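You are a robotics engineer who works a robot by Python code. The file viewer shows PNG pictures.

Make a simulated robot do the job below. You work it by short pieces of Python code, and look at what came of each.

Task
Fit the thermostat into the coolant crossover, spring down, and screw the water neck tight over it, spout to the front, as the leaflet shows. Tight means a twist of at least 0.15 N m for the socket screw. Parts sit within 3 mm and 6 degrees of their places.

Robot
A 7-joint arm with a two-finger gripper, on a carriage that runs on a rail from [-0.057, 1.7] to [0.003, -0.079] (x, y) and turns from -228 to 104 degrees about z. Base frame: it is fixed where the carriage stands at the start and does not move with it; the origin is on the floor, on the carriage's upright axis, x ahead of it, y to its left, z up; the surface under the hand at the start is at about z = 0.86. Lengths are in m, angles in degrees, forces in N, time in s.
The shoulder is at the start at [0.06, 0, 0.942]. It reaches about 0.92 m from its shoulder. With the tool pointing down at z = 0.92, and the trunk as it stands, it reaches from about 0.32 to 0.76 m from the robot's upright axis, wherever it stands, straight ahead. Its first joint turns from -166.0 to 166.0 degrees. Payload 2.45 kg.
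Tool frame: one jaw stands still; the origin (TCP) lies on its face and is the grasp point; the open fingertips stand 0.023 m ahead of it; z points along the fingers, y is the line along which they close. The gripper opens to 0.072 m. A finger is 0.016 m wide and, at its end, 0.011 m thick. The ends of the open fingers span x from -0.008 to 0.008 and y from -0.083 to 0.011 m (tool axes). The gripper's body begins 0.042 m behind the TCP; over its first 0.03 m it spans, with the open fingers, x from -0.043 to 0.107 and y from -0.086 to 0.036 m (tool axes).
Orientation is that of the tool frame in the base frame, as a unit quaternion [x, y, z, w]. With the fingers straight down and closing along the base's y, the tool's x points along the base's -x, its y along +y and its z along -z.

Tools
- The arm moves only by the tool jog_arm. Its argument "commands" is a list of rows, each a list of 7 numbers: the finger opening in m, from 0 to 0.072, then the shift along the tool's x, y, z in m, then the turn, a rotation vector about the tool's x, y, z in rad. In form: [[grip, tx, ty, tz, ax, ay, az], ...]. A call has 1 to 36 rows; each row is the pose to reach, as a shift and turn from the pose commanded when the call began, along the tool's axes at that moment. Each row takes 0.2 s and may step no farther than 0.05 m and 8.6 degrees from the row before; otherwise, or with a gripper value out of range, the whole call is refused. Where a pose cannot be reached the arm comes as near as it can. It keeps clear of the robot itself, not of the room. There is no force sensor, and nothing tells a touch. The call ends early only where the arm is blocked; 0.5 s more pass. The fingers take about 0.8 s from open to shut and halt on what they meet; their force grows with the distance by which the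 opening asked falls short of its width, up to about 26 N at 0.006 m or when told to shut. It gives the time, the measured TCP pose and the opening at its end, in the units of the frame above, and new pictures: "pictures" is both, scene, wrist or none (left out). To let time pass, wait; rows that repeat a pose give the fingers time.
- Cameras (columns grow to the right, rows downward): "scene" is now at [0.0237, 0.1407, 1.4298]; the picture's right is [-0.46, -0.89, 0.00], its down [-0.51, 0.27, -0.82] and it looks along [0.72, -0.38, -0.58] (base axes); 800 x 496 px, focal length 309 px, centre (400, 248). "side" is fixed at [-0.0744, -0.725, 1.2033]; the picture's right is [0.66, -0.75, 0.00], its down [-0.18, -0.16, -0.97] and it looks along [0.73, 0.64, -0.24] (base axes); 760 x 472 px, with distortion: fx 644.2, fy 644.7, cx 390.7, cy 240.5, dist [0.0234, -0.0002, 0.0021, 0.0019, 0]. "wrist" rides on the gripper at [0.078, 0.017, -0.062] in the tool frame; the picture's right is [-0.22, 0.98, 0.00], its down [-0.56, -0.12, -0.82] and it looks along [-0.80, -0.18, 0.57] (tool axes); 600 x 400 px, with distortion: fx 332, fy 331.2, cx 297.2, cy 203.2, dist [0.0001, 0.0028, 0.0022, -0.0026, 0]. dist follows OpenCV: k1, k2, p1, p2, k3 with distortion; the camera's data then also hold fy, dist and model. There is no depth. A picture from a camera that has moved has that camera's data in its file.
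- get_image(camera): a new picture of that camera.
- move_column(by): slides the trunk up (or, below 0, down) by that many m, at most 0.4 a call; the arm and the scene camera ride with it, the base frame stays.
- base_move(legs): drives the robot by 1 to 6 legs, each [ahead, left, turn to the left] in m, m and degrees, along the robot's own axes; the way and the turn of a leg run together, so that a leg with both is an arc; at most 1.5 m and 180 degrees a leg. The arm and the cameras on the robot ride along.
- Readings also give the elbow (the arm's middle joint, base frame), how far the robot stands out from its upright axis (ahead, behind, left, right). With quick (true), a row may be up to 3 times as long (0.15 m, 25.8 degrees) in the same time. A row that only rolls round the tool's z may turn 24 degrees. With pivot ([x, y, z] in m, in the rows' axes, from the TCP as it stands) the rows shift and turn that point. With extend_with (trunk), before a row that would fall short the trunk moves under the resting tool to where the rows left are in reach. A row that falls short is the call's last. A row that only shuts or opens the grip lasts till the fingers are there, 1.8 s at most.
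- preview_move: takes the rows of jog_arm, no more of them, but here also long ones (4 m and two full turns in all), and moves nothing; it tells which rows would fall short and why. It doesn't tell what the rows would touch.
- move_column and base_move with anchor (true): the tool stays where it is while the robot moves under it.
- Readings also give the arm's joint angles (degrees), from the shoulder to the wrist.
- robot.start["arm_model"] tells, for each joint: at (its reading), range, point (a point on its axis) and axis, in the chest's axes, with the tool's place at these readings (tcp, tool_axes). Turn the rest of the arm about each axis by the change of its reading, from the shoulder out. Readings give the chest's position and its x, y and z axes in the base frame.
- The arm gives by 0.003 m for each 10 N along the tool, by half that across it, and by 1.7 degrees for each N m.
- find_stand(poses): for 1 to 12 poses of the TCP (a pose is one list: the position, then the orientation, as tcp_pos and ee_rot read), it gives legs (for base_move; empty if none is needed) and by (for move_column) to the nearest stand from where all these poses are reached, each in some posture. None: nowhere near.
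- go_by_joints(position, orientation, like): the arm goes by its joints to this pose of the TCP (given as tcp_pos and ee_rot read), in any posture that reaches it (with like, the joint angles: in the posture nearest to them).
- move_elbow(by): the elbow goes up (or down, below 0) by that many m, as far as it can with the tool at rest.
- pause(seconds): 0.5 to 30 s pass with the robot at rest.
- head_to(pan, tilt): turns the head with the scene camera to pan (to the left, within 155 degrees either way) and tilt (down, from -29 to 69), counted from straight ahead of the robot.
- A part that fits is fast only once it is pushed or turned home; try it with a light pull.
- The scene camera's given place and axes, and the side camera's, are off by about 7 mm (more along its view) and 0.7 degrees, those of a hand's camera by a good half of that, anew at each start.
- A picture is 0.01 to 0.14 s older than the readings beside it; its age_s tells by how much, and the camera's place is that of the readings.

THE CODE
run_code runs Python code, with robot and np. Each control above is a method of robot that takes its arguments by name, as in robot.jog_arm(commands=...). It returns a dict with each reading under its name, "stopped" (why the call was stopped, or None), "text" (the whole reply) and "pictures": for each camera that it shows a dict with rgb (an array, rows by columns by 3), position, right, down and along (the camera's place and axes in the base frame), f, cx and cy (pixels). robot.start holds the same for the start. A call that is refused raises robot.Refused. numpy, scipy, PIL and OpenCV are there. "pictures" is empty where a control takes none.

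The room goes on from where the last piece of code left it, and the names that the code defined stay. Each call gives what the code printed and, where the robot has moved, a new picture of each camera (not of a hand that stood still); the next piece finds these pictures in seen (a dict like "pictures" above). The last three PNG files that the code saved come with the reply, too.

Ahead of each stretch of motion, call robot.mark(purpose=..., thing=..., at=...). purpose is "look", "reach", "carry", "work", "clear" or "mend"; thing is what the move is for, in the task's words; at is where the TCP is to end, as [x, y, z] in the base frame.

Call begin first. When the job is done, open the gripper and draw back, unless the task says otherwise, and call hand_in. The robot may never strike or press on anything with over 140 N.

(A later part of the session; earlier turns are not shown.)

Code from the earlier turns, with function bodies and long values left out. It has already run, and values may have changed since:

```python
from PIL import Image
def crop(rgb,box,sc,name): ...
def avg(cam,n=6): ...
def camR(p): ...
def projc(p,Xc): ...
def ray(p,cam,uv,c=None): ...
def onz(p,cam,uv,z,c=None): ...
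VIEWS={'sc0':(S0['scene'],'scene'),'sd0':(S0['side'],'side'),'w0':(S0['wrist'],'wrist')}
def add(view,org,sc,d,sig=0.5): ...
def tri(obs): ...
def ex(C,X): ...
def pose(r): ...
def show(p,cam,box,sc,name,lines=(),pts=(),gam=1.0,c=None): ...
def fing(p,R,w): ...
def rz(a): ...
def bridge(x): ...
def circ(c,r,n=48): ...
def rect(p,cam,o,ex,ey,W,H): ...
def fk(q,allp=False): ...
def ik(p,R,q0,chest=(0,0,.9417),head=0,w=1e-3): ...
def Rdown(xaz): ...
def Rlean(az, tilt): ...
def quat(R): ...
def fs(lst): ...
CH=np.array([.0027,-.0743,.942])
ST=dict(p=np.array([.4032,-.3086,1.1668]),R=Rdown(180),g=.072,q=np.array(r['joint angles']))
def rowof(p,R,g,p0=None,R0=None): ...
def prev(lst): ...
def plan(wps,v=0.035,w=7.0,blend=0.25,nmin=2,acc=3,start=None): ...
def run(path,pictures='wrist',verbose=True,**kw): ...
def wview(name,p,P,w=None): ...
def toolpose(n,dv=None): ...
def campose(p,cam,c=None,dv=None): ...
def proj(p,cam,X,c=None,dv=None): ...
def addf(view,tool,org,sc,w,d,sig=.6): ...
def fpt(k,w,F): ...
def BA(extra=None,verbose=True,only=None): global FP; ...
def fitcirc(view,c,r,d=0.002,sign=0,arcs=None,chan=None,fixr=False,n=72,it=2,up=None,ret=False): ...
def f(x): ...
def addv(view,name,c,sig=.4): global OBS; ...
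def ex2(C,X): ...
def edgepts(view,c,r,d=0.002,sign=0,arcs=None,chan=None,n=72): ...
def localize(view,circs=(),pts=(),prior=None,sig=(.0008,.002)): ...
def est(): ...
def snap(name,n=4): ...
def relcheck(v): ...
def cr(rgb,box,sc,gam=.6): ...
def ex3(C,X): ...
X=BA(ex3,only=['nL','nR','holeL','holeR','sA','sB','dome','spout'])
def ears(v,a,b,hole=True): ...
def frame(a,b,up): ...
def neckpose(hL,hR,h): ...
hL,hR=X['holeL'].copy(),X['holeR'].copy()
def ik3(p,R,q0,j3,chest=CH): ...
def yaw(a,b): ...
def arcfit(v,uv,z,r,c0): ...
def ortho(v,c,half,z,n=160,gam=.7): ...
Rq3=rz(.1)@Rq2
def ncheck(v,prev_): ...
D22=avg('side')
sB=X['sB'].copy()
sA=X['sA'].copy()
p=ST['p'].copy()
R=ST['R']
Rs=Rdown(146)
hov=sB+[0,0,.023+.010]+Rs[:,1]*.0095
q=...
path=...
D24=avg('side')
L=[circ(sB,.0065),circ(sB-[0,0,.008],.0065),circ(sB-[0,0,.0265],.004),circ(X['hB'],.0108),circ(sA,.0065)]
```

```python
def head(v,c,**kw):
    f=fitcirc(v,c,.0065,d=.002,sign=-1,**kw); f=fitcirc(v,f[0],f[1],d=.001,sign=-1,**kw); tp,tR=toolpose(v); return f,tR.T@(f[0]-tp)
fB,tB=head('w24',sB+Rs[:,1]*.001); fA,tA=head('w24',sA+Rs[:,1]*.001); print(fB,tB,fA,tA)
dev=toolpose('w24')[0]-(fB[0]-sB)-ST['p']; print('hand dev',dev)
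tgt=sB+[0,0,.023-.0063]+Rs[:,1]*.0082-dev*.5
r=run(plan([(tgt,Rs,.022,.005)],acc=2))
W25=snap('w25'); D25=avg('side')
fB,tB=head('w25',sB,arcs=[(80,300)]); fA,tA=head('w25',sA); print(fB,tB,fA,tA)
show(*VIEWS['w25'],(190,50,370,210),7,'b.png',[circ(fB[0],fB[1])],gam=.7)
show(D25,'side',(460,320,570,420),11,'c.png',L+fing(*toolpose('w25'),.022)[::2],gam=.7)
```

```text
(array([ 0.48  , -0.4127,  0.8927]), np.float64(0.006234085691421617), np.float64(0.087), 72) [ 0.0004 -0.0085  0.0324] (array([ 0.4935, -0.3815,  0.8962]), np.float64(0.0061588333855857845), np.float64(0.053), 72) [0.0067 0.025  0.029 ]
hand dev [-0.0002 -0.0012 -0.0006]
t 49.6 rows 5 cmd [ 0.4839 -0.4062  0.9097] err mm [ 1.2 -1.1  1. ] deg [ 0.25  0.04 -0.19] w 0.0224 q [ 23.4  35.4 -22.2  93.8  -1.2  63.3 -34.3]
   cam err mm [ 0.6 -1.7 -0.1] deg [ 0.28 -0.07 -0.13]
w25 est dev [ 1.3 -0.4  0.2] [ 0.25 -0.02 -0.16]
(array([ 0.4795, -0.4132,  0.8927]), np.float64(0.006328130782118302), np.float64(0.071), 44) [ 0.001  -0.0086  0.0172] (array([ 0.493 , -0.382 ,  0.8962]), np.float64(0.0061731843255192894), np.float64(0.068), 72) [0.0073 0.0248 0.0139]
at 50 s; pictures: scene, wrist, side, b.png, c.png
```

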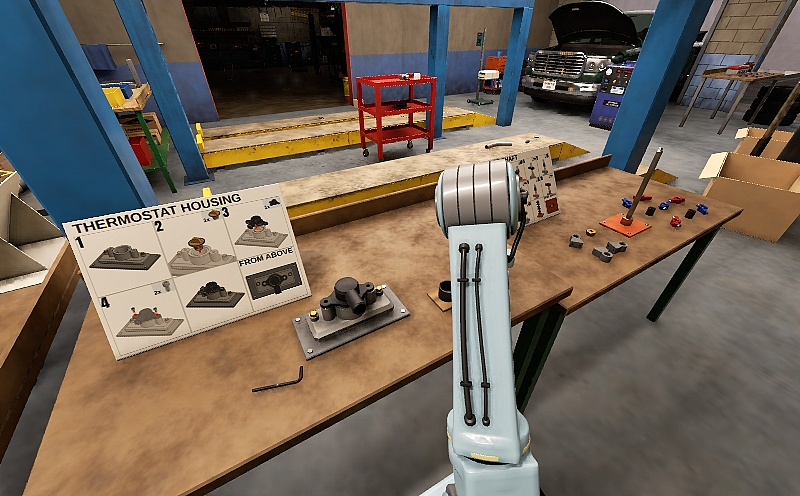

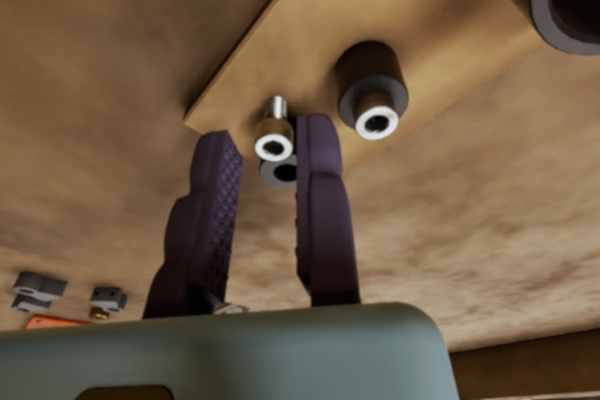

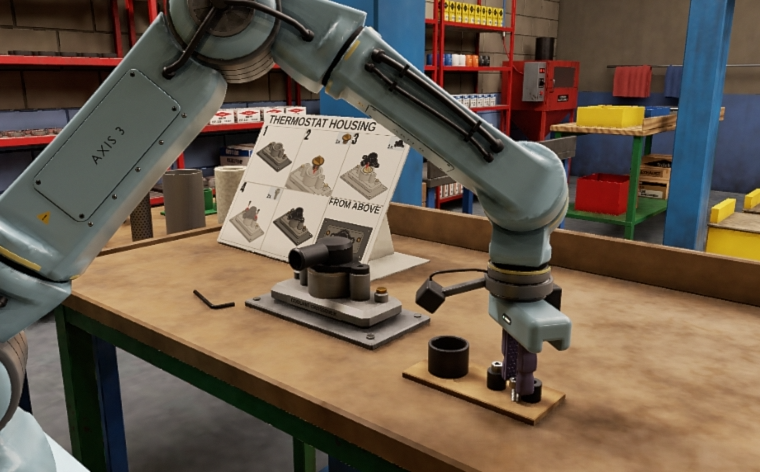

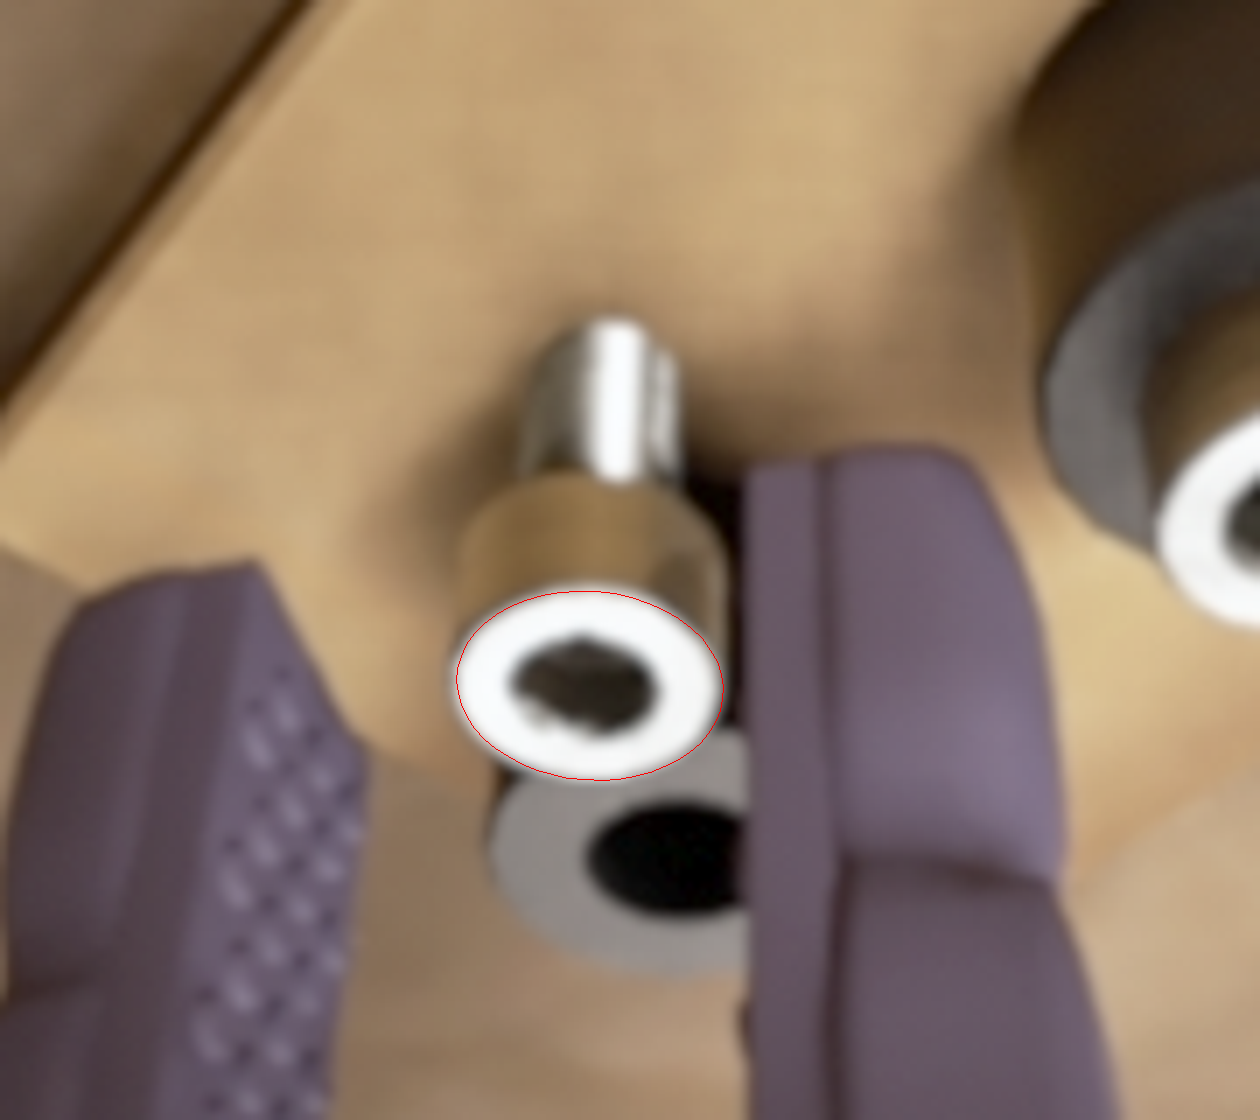

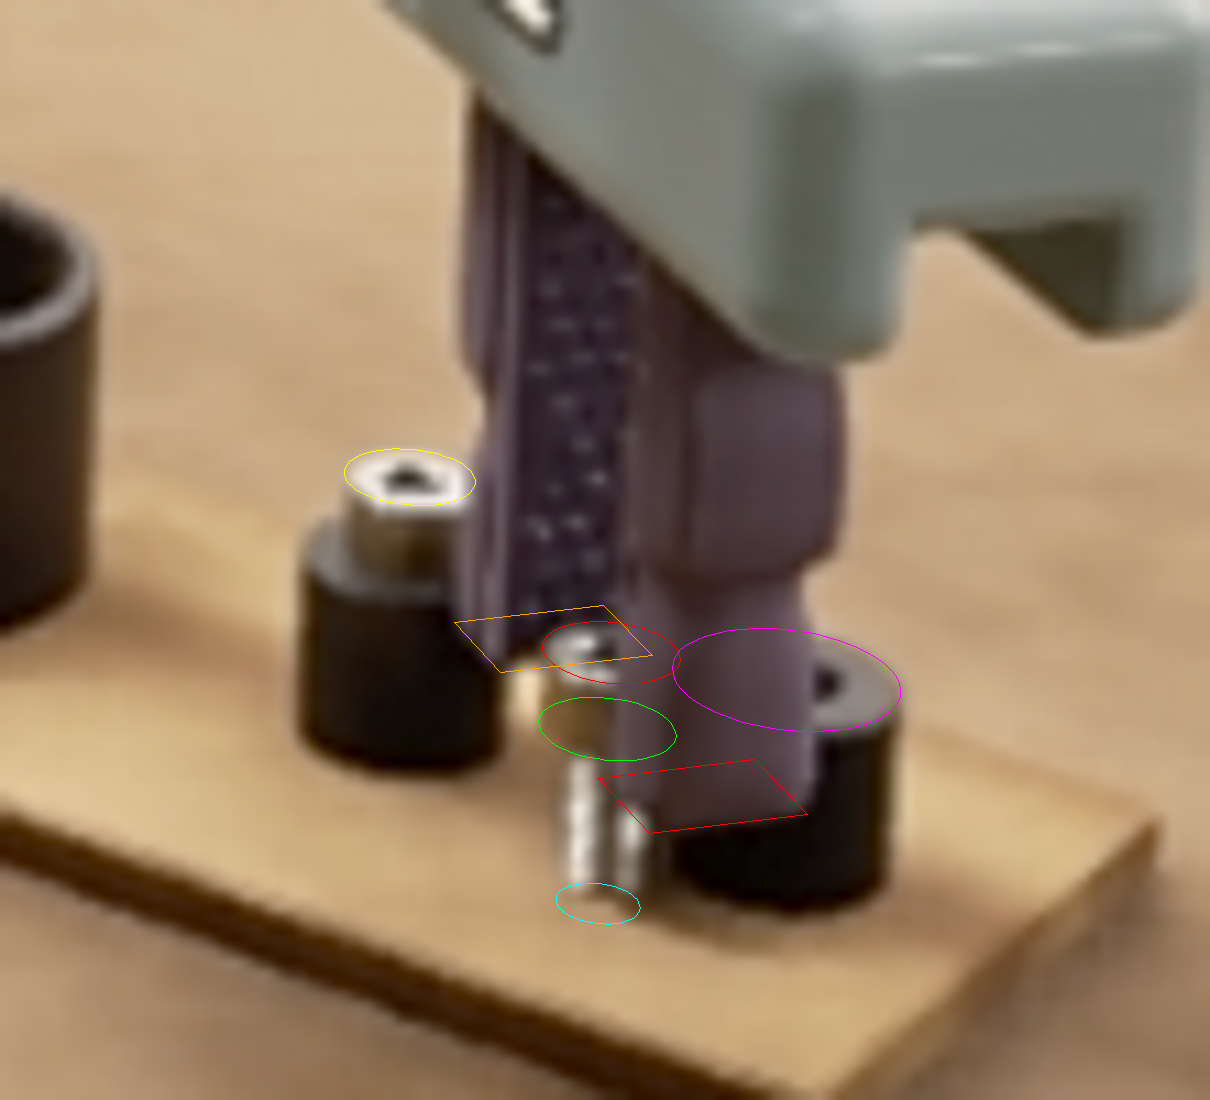

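```python
p=ST['p']+Rs@[.0004,-.0017,.0011]
r=run([(p,Rs,.0185),(p,Rs,.015),(p,Rs,0.0)])
W26=snap('w26'); D26=avg('side')
tp,tR=toolpose('w26'); fB,tB=head('w26',tp+tR@[.0005,-.0065,.0163],arcs=[(90,200),(270,360)]); print(fB,tB)
show(*VIEWS['w26'],(210,60,350,190),7,'a.png',[circ(fB[0],fB[1])],gam=.7)
robot.mark(purpose="carry",thing="socket screw",at=[0.541,-0.128,0.975])
r=run(plan([(p+[0,0,.03],Rs,0,.008)],acc=2))
W27=snap('w27'); D27=avg('side')
show(*VIEWS['w27'],(210,60,350,190),7,'b.png',gam=.7)
show(D27,'side',(460,300,570,420),10,'c.png',fing(*toolpose('w27'),.013)[::2],gam=.7)
```

```text
t 50.5 rows 3 cmd [ 0.4827 -0.4074  0.9086] err mm [ 2.1 -0.2  0.4] deg [ 0.25  0.04 -0.19] w 0.012 q [ 23.5  35.4 -22.2  94.1  -1.1  62.9 -34.4]
   cam err mm [ 0.5  0.7 -0.3] deg [ 0.2  -0.03 -0.22]
w26 est dev [ 1.4  0.8 -0.2] [ 0.2  -0.   -0.17]
(array([ 0.4812, -0.4122,  0.8921]), np.float64(0.006296312835434515), np.float64(0.075), 40) [-0.0008 -0.0063  0.0163]
t 51.8 rows 5 cmd [ 0.4827 -0.4074  0.9386] err mm [-0.1 -1.   0.8] deg [ 0.14  0.08 -0.19] w 0.012 q [ 23.3  33.2 -22.8  91.9  -3.9  67.9 -35.1]
   cam err mm [-1.1 -1.9  1.4] deg [ 0.22 -0.03 -0.16]
w27 est dev [-0.1 -0.7  1. ] [ 0.16 -0.03 -0.16]
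at 52 s; pictures: scene, wrist, side, a.png, b.png, c.png
```

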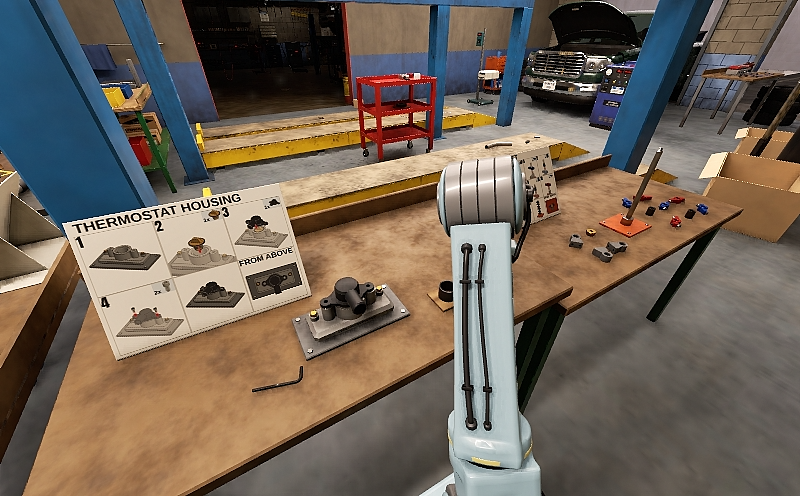

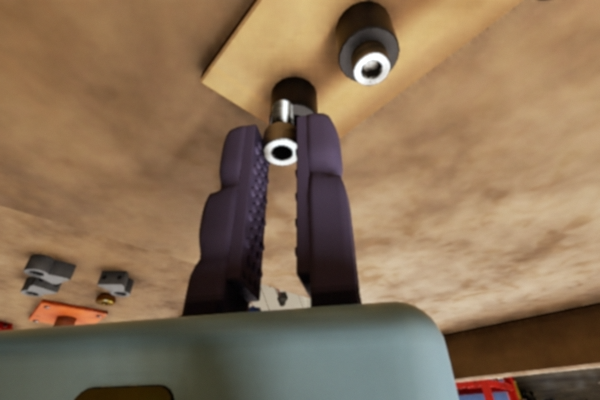

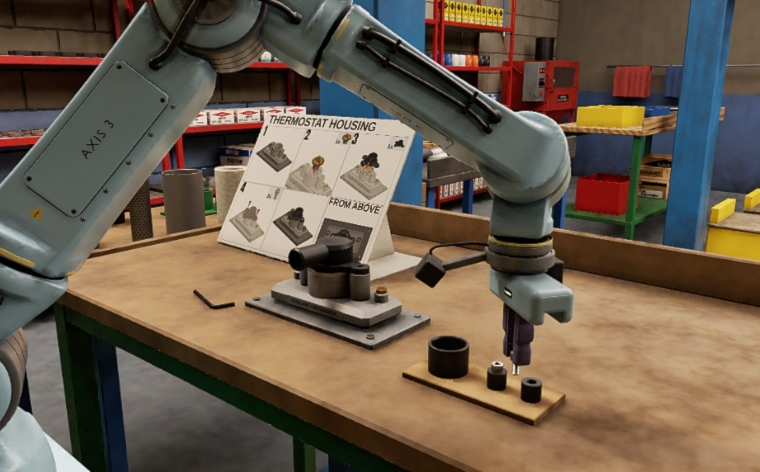

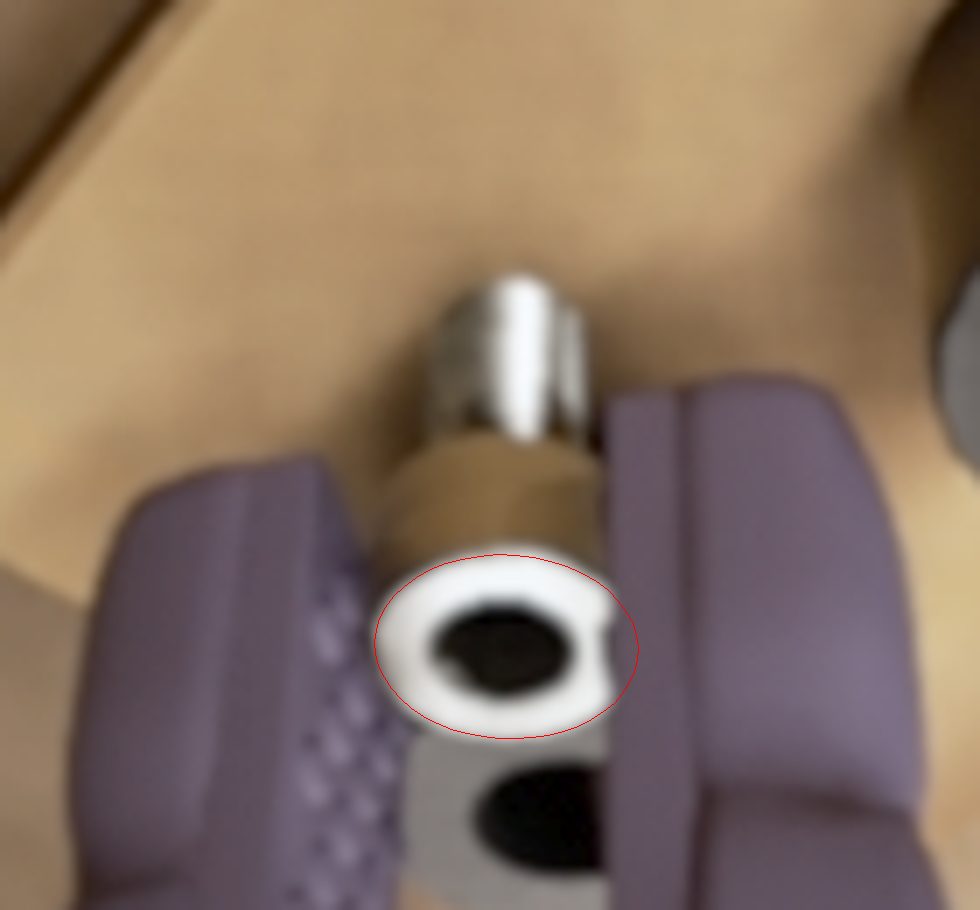

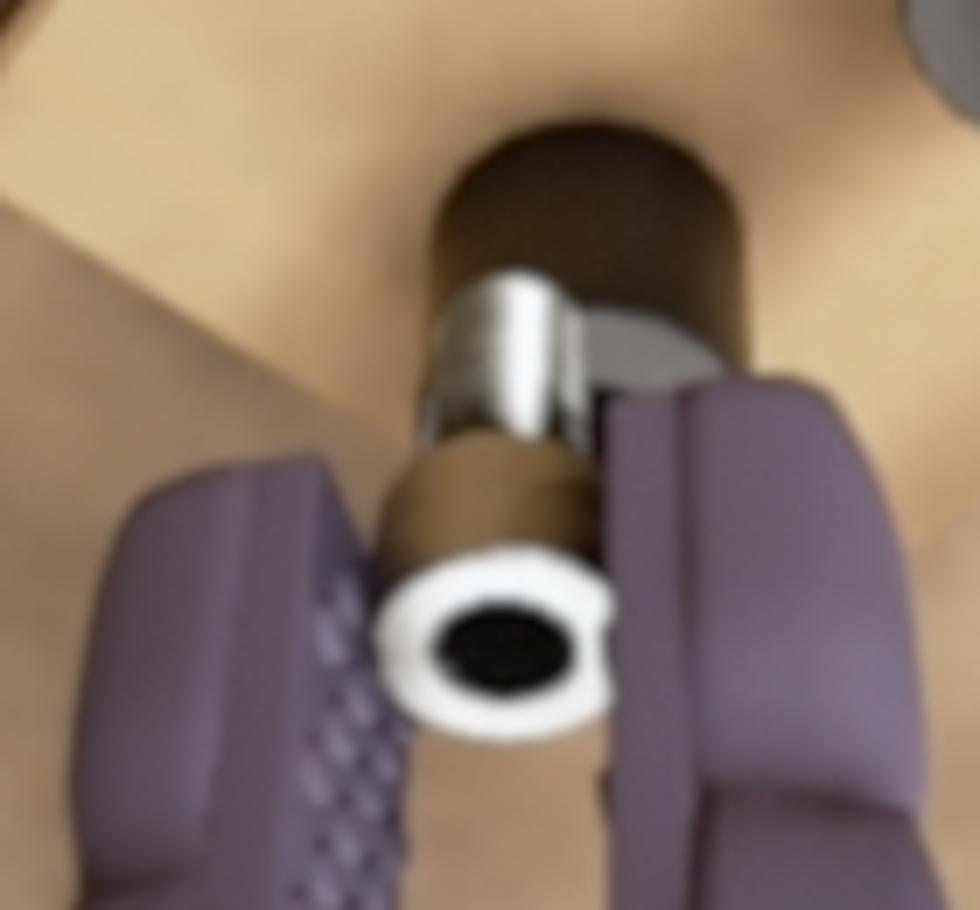

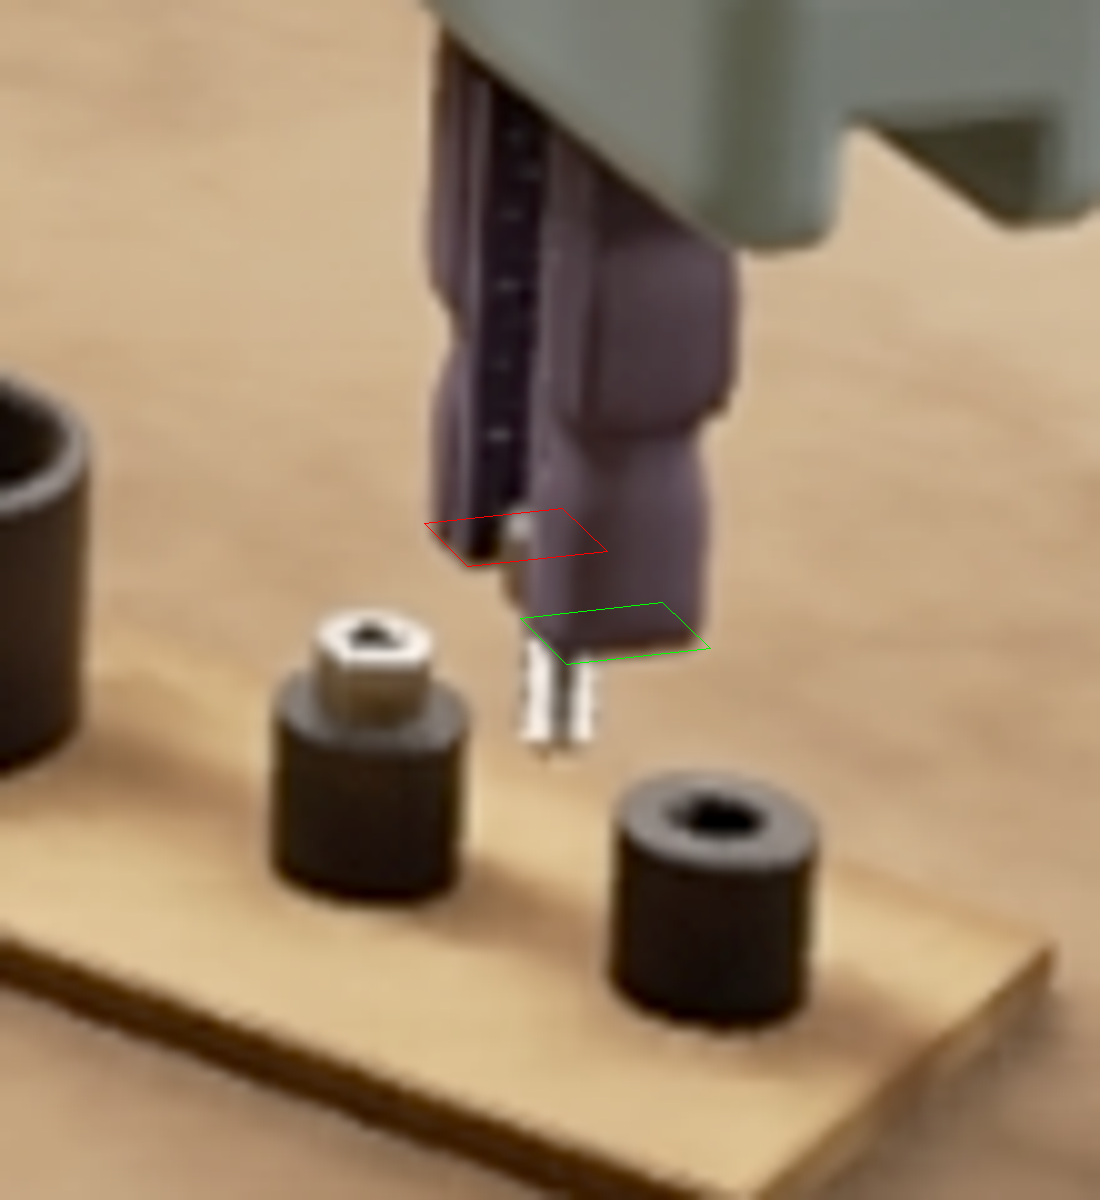

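```python
def screwlines(top,ax,Ls=.0245):
    ax=ax/np.linalg.norm(ax); u=np.cross(ax,[0,1,0]); u/=np.linalg.norm(u); w=np.cross(ax,u); A=np.linspace(0,2*np.pi,49)
    C=lambda d,r: top+ax*d+np.outer(np.cos(A),u)*r+np.outer(np.sin(A),w)*r
    return [C(0,.0063),C(.008,.0065),C(Ls,.004)]
im=Image.new('RGB',(1500,1300))
f25,_=head('w25',sB,arcs=[(80,300)])
show(*VIEWS['w25'],(245,85,315,175),7,'t.png',screwlines(f25[0],np.array([0,0,-1.]),.024),gam=.7); im.paste(Image.open('t.png'),(0,0))
tp,tR=toolpose('w27'); SH=np.array([-.0008,-.0063,.0163])
show(*VIEWS['w27'],(245,85,315,175),7,'t.png',screwlines(tp+tR@SH,tR[:,2],.024),gam=.7); im.paste(Image.open('t.png'),(500,0))
show(D27,'side',(495,340,540,385),11,'t.png',screwlines(tp+tR@SH,tR[:,2],.024),gam=.7); im.paste(Image.open('t.png'),(1000,0))
show(*VIEWS['sd0'],(495,370,540,410),11,'t.png',screwlines(sB,np.array([0,0,-1.]),.024),gam=.7); im.paste(Image.open('t.png'),(1000,500))
show(D27,'side',(335,255,385,285),18,'t.png',[circ(hR+[0,0,.008],.0048),circ(hR+[0,0,.008],.0132),circ(hR,.0142)],gam=.6); im.paste(Image.open('t.png'),(0,700))
im.save('a.png')
```

```text
at 52 s; pictures: t.png, a.png
```

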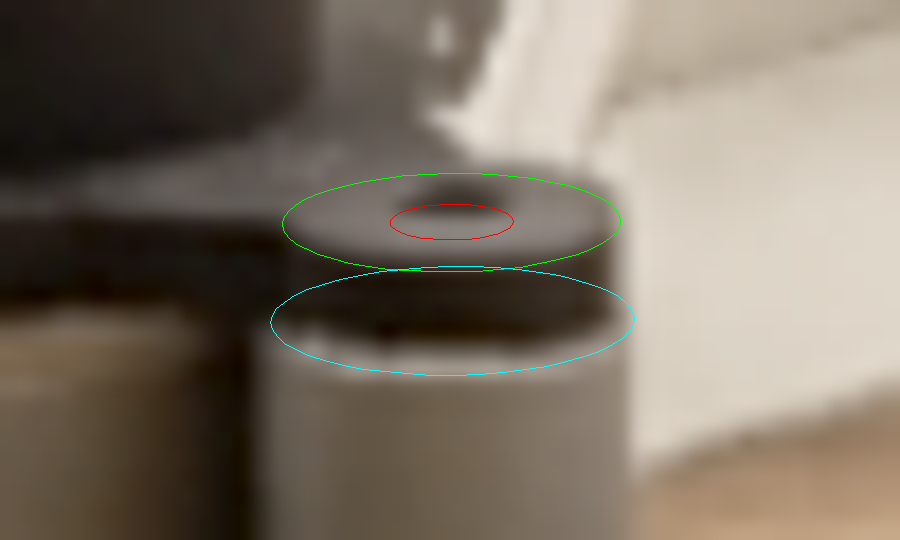

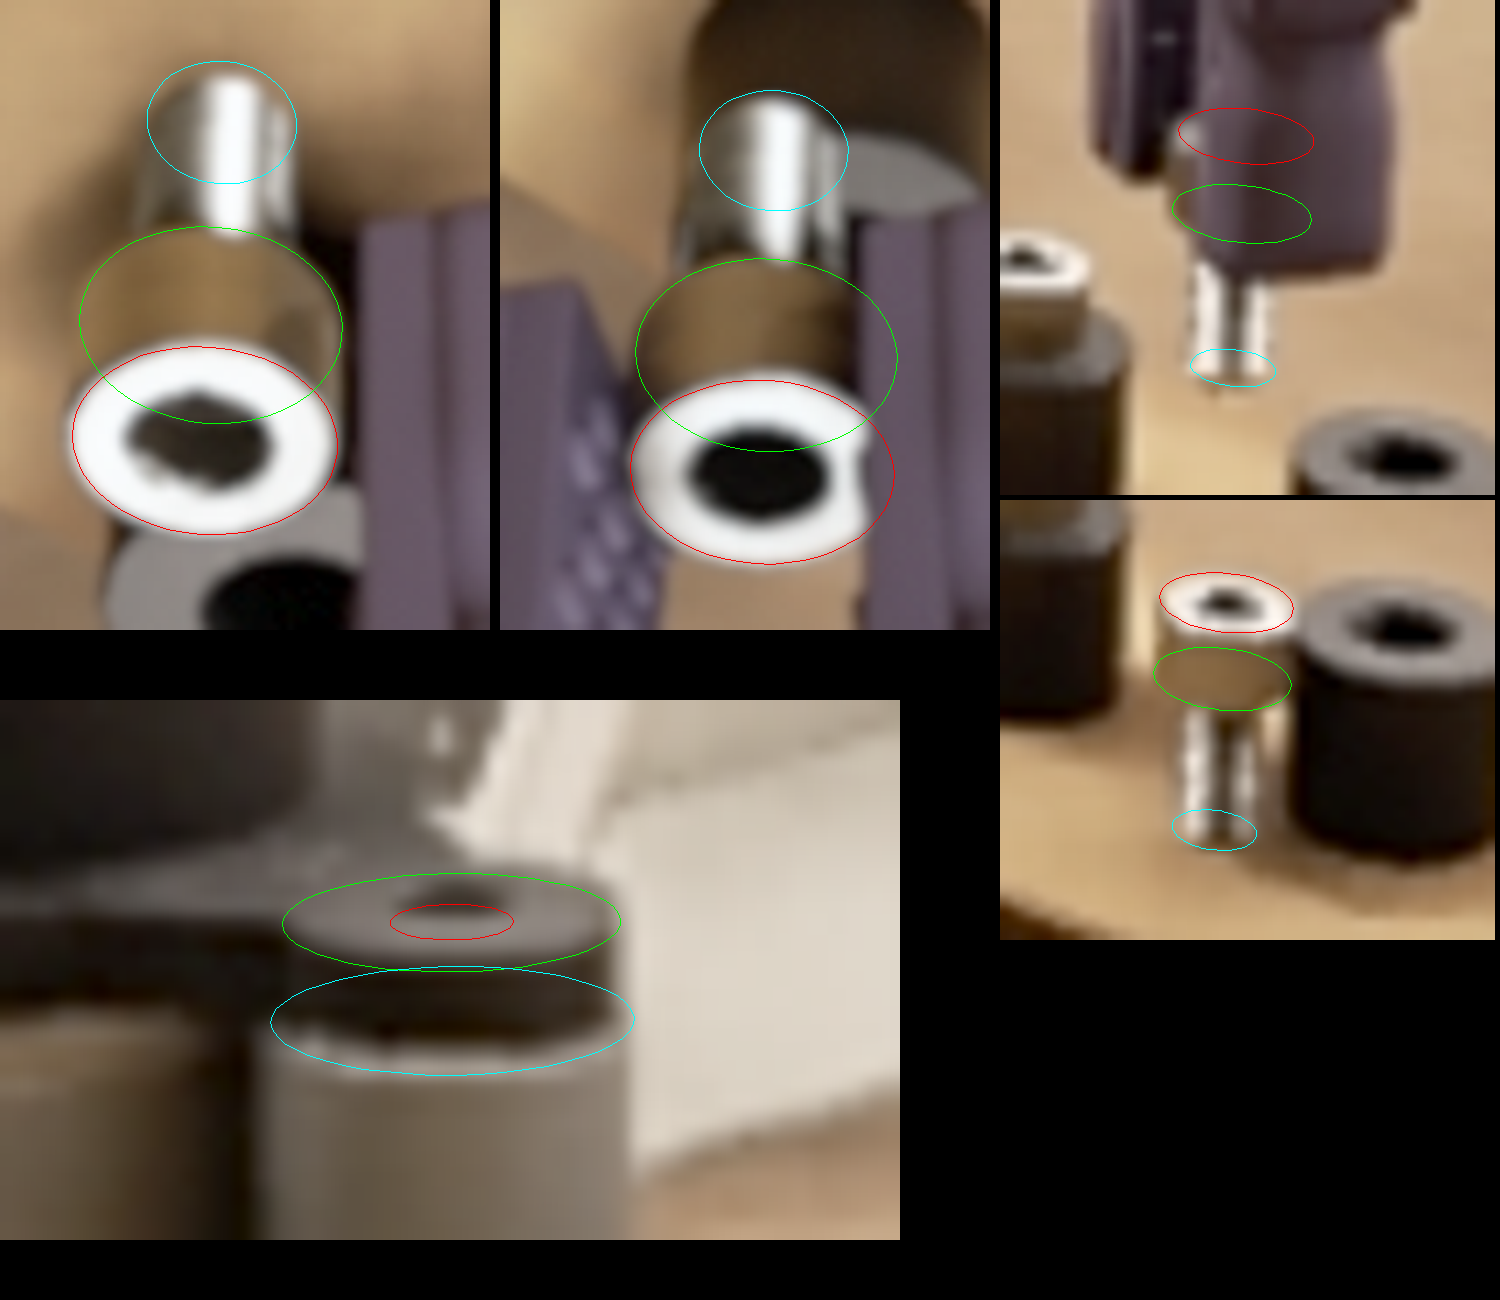

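```python
SH=np.array([-.0005,-.0063,.0163]); LS=.0262
def at(xy,ztop,az,sh=None):
    sh=SH if sh is None else sh
    R=Rdown(az); return np.array([xy[0],xy[1],ztop])-R@sh,R
earR=hR[:2]+[.001,.001]
p=ST['p']
a1=at([.487,-.37],.965,170); a2=at([.515,-.25],.995,245); a3=at(earR+[0,-.012],.992,315); a4=at(earR,.943+.003+LS,322)
path=plan([(*a1,0),(*a2,0),(*a3,0),(*a4,0,.008)],blend=.4,w=8.2)
print(len(path),robot.preview_move(commands=[rowof(*a_) for a_ in path])['text'])
r=run(path); print([l for l in r['text'].split('\n') if 'allow' in l])
W28=snap('w28'); D28=avg('side')
tp,tR=toolpose('w28'); top=tp+tR@SH; print('top',top)
EZ=.943
L=screwlines(top,tR[:,2],.0235)+[circ(np.r_[earR,EZ],.0048),circ(np.r_[earR,EZ],.0132),circ(hR,.0142)]
show(*VIEWS['w28'],(200,20,370,190),7,'a.png',L,gam=.7)
show(D28,'side',(325,225,395,290),15,'c.png',L,gam=.7)
```

```text
26 every row is in reach
t 57.3 rows 26 cmd [ 0.5424 -0.1266  0.9885] err mm [-0.6  0.8  1. ] deg [ 0.    0.   -0.28] w 0.012 q [  19.    22.2   17.2   99.6  -26.7   69.5 -160.1]
   cam err mm [-1.8  0.9  1.5] deg [-0.1  -0.19 -0.14]
["joints allow a turn about the tool's z of: [360.0, -30.0]"]
w28 est dev [-1.1  0.5  1.1] [-0.06 -0.12 -0.2 ]
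top [ 0.5448 -0.1208  0.9733]
at 57 s; pictures: scene, wrist, side, a.png, c.png
```

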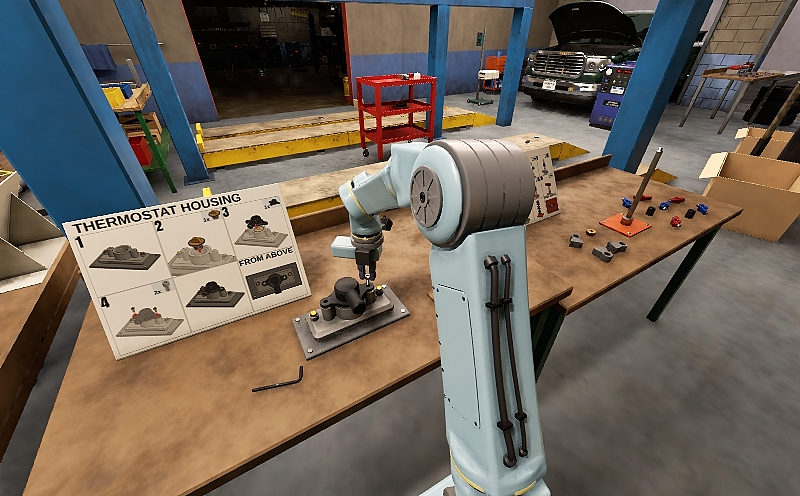

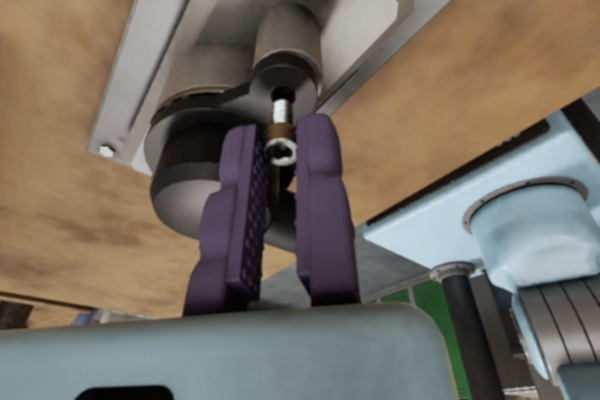

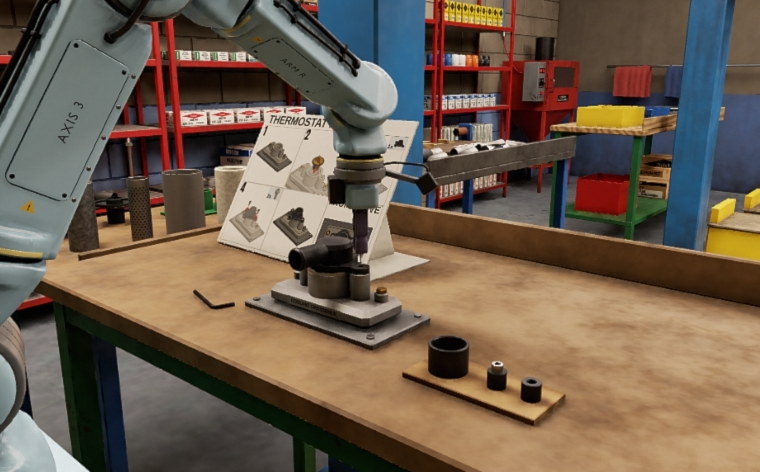

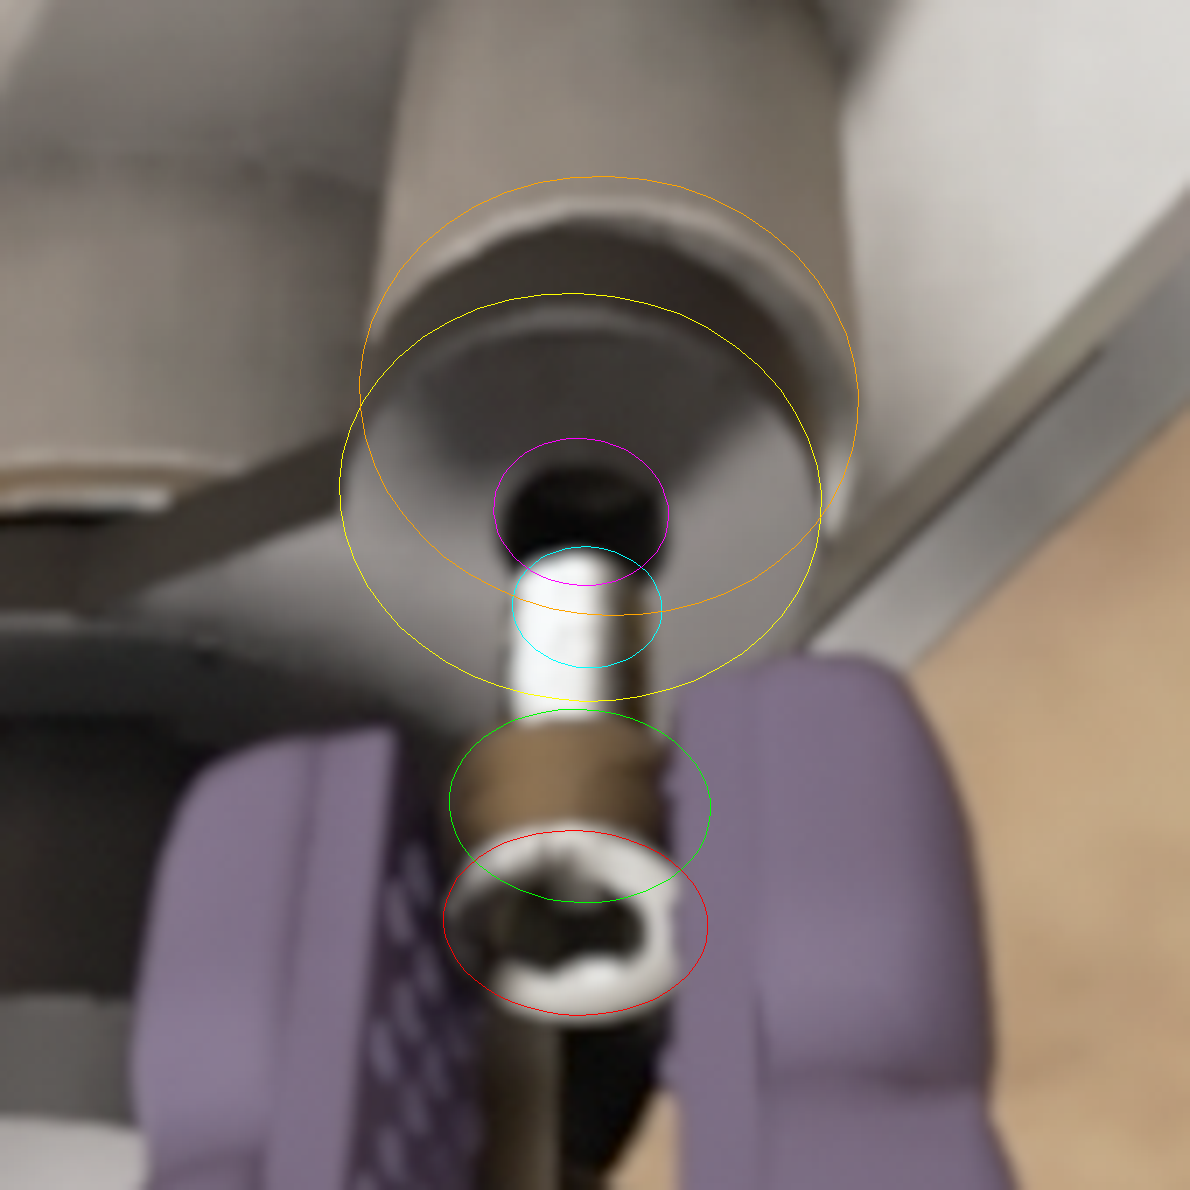

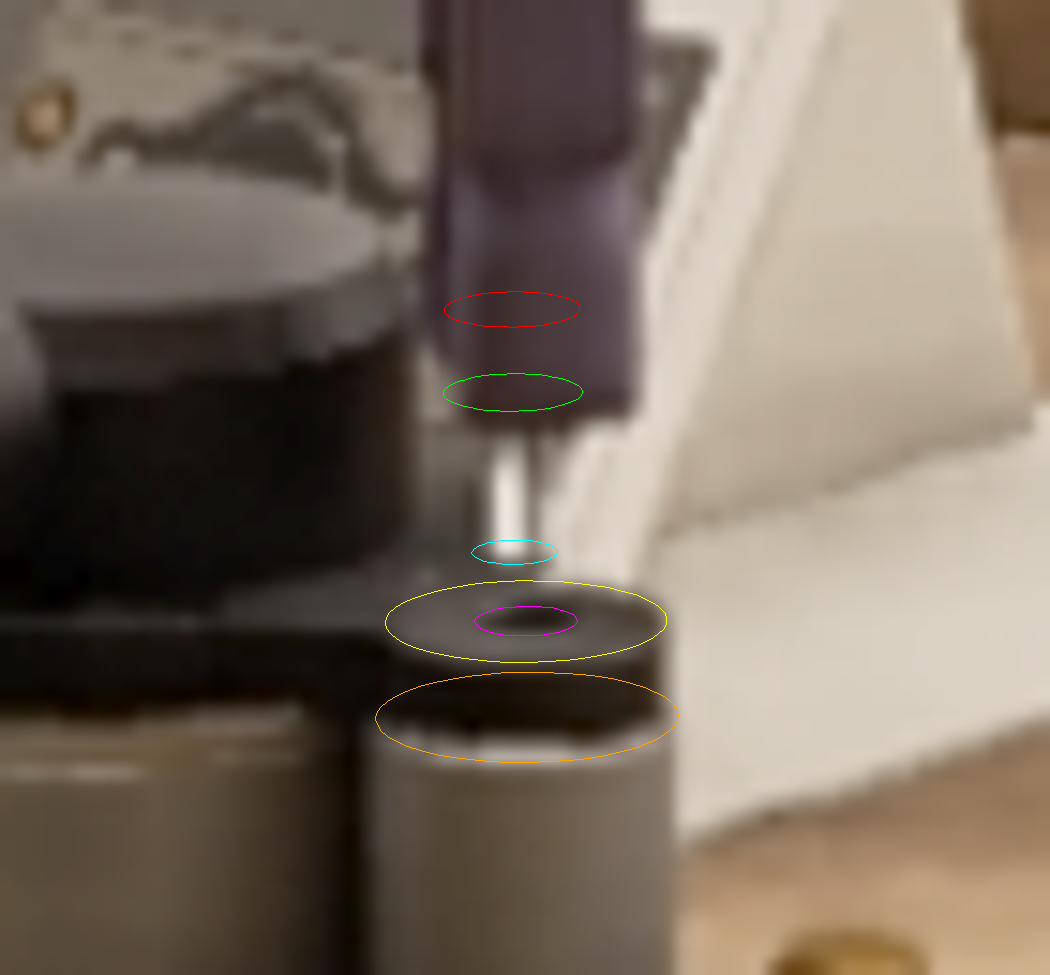

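```python
def fbox(v,w,zs=(.0228,)):
    tp,tR=toolpose(v); out=[]
    for y0,y1 in [(.0009,.011),(-w-.0009,-w-.011)]:
        for z in zs: out.append(tp+np.array([[-.0075,y0,z],[.0075,y0,z],[.0075,y1,z],[-.0075,y1,z],[-.0075,y0,z]])@tR.T)
    return out
D28=avg('side',10)
show(D28,'side',(340,235,385,280),26,'a.png',fbox('w28',.012)+L[2:5],gam=.6)
show(D28,'side',(340,235,385,280),26,'b.png',gam=.6)
W28b=avg('wrist',8); VIEWS['w28'][0]['rgb']=W28b['rgb']
print('ear',fitcirc('w28',np.r_[earR,EZ]+[-.0006,.0005,0],.013,d=.0012,sign=0,arcs=[(-140,-95),(-60,-20),(10,50)]))
print('boss',fitcirc('w28',hR+[-.0008,.0006,0],.0142,d=.0008,sign=-1,arcs=[(-110,20)]))
print('hole',fitcirc('w28',np.r_[earR,EZ]+[-.0008,.0006,0],.0046,d=.001,sign=1,arcs=[(-150,70)]))
cr(W28b['rgb'],(240,35,330,125),14,.5).save('c.png')
```

```text
ear (array([ 0.5445, -0.1198,  0.943 ]), np.float64(0.013392854498452487), np.float64(0.085), 24)
boss (array([ 0.5436, -0.1208,  0.9341]), np.float64(0.015085775634518957), np.float64(0.049), 25)
hole (array([ 0.5448, -0.1201,  0.943 ]), np.float64(0.004806774270723421), np.float64(0.044), 44)
at 57 s; pictures: a.png, b.png, c.png
```

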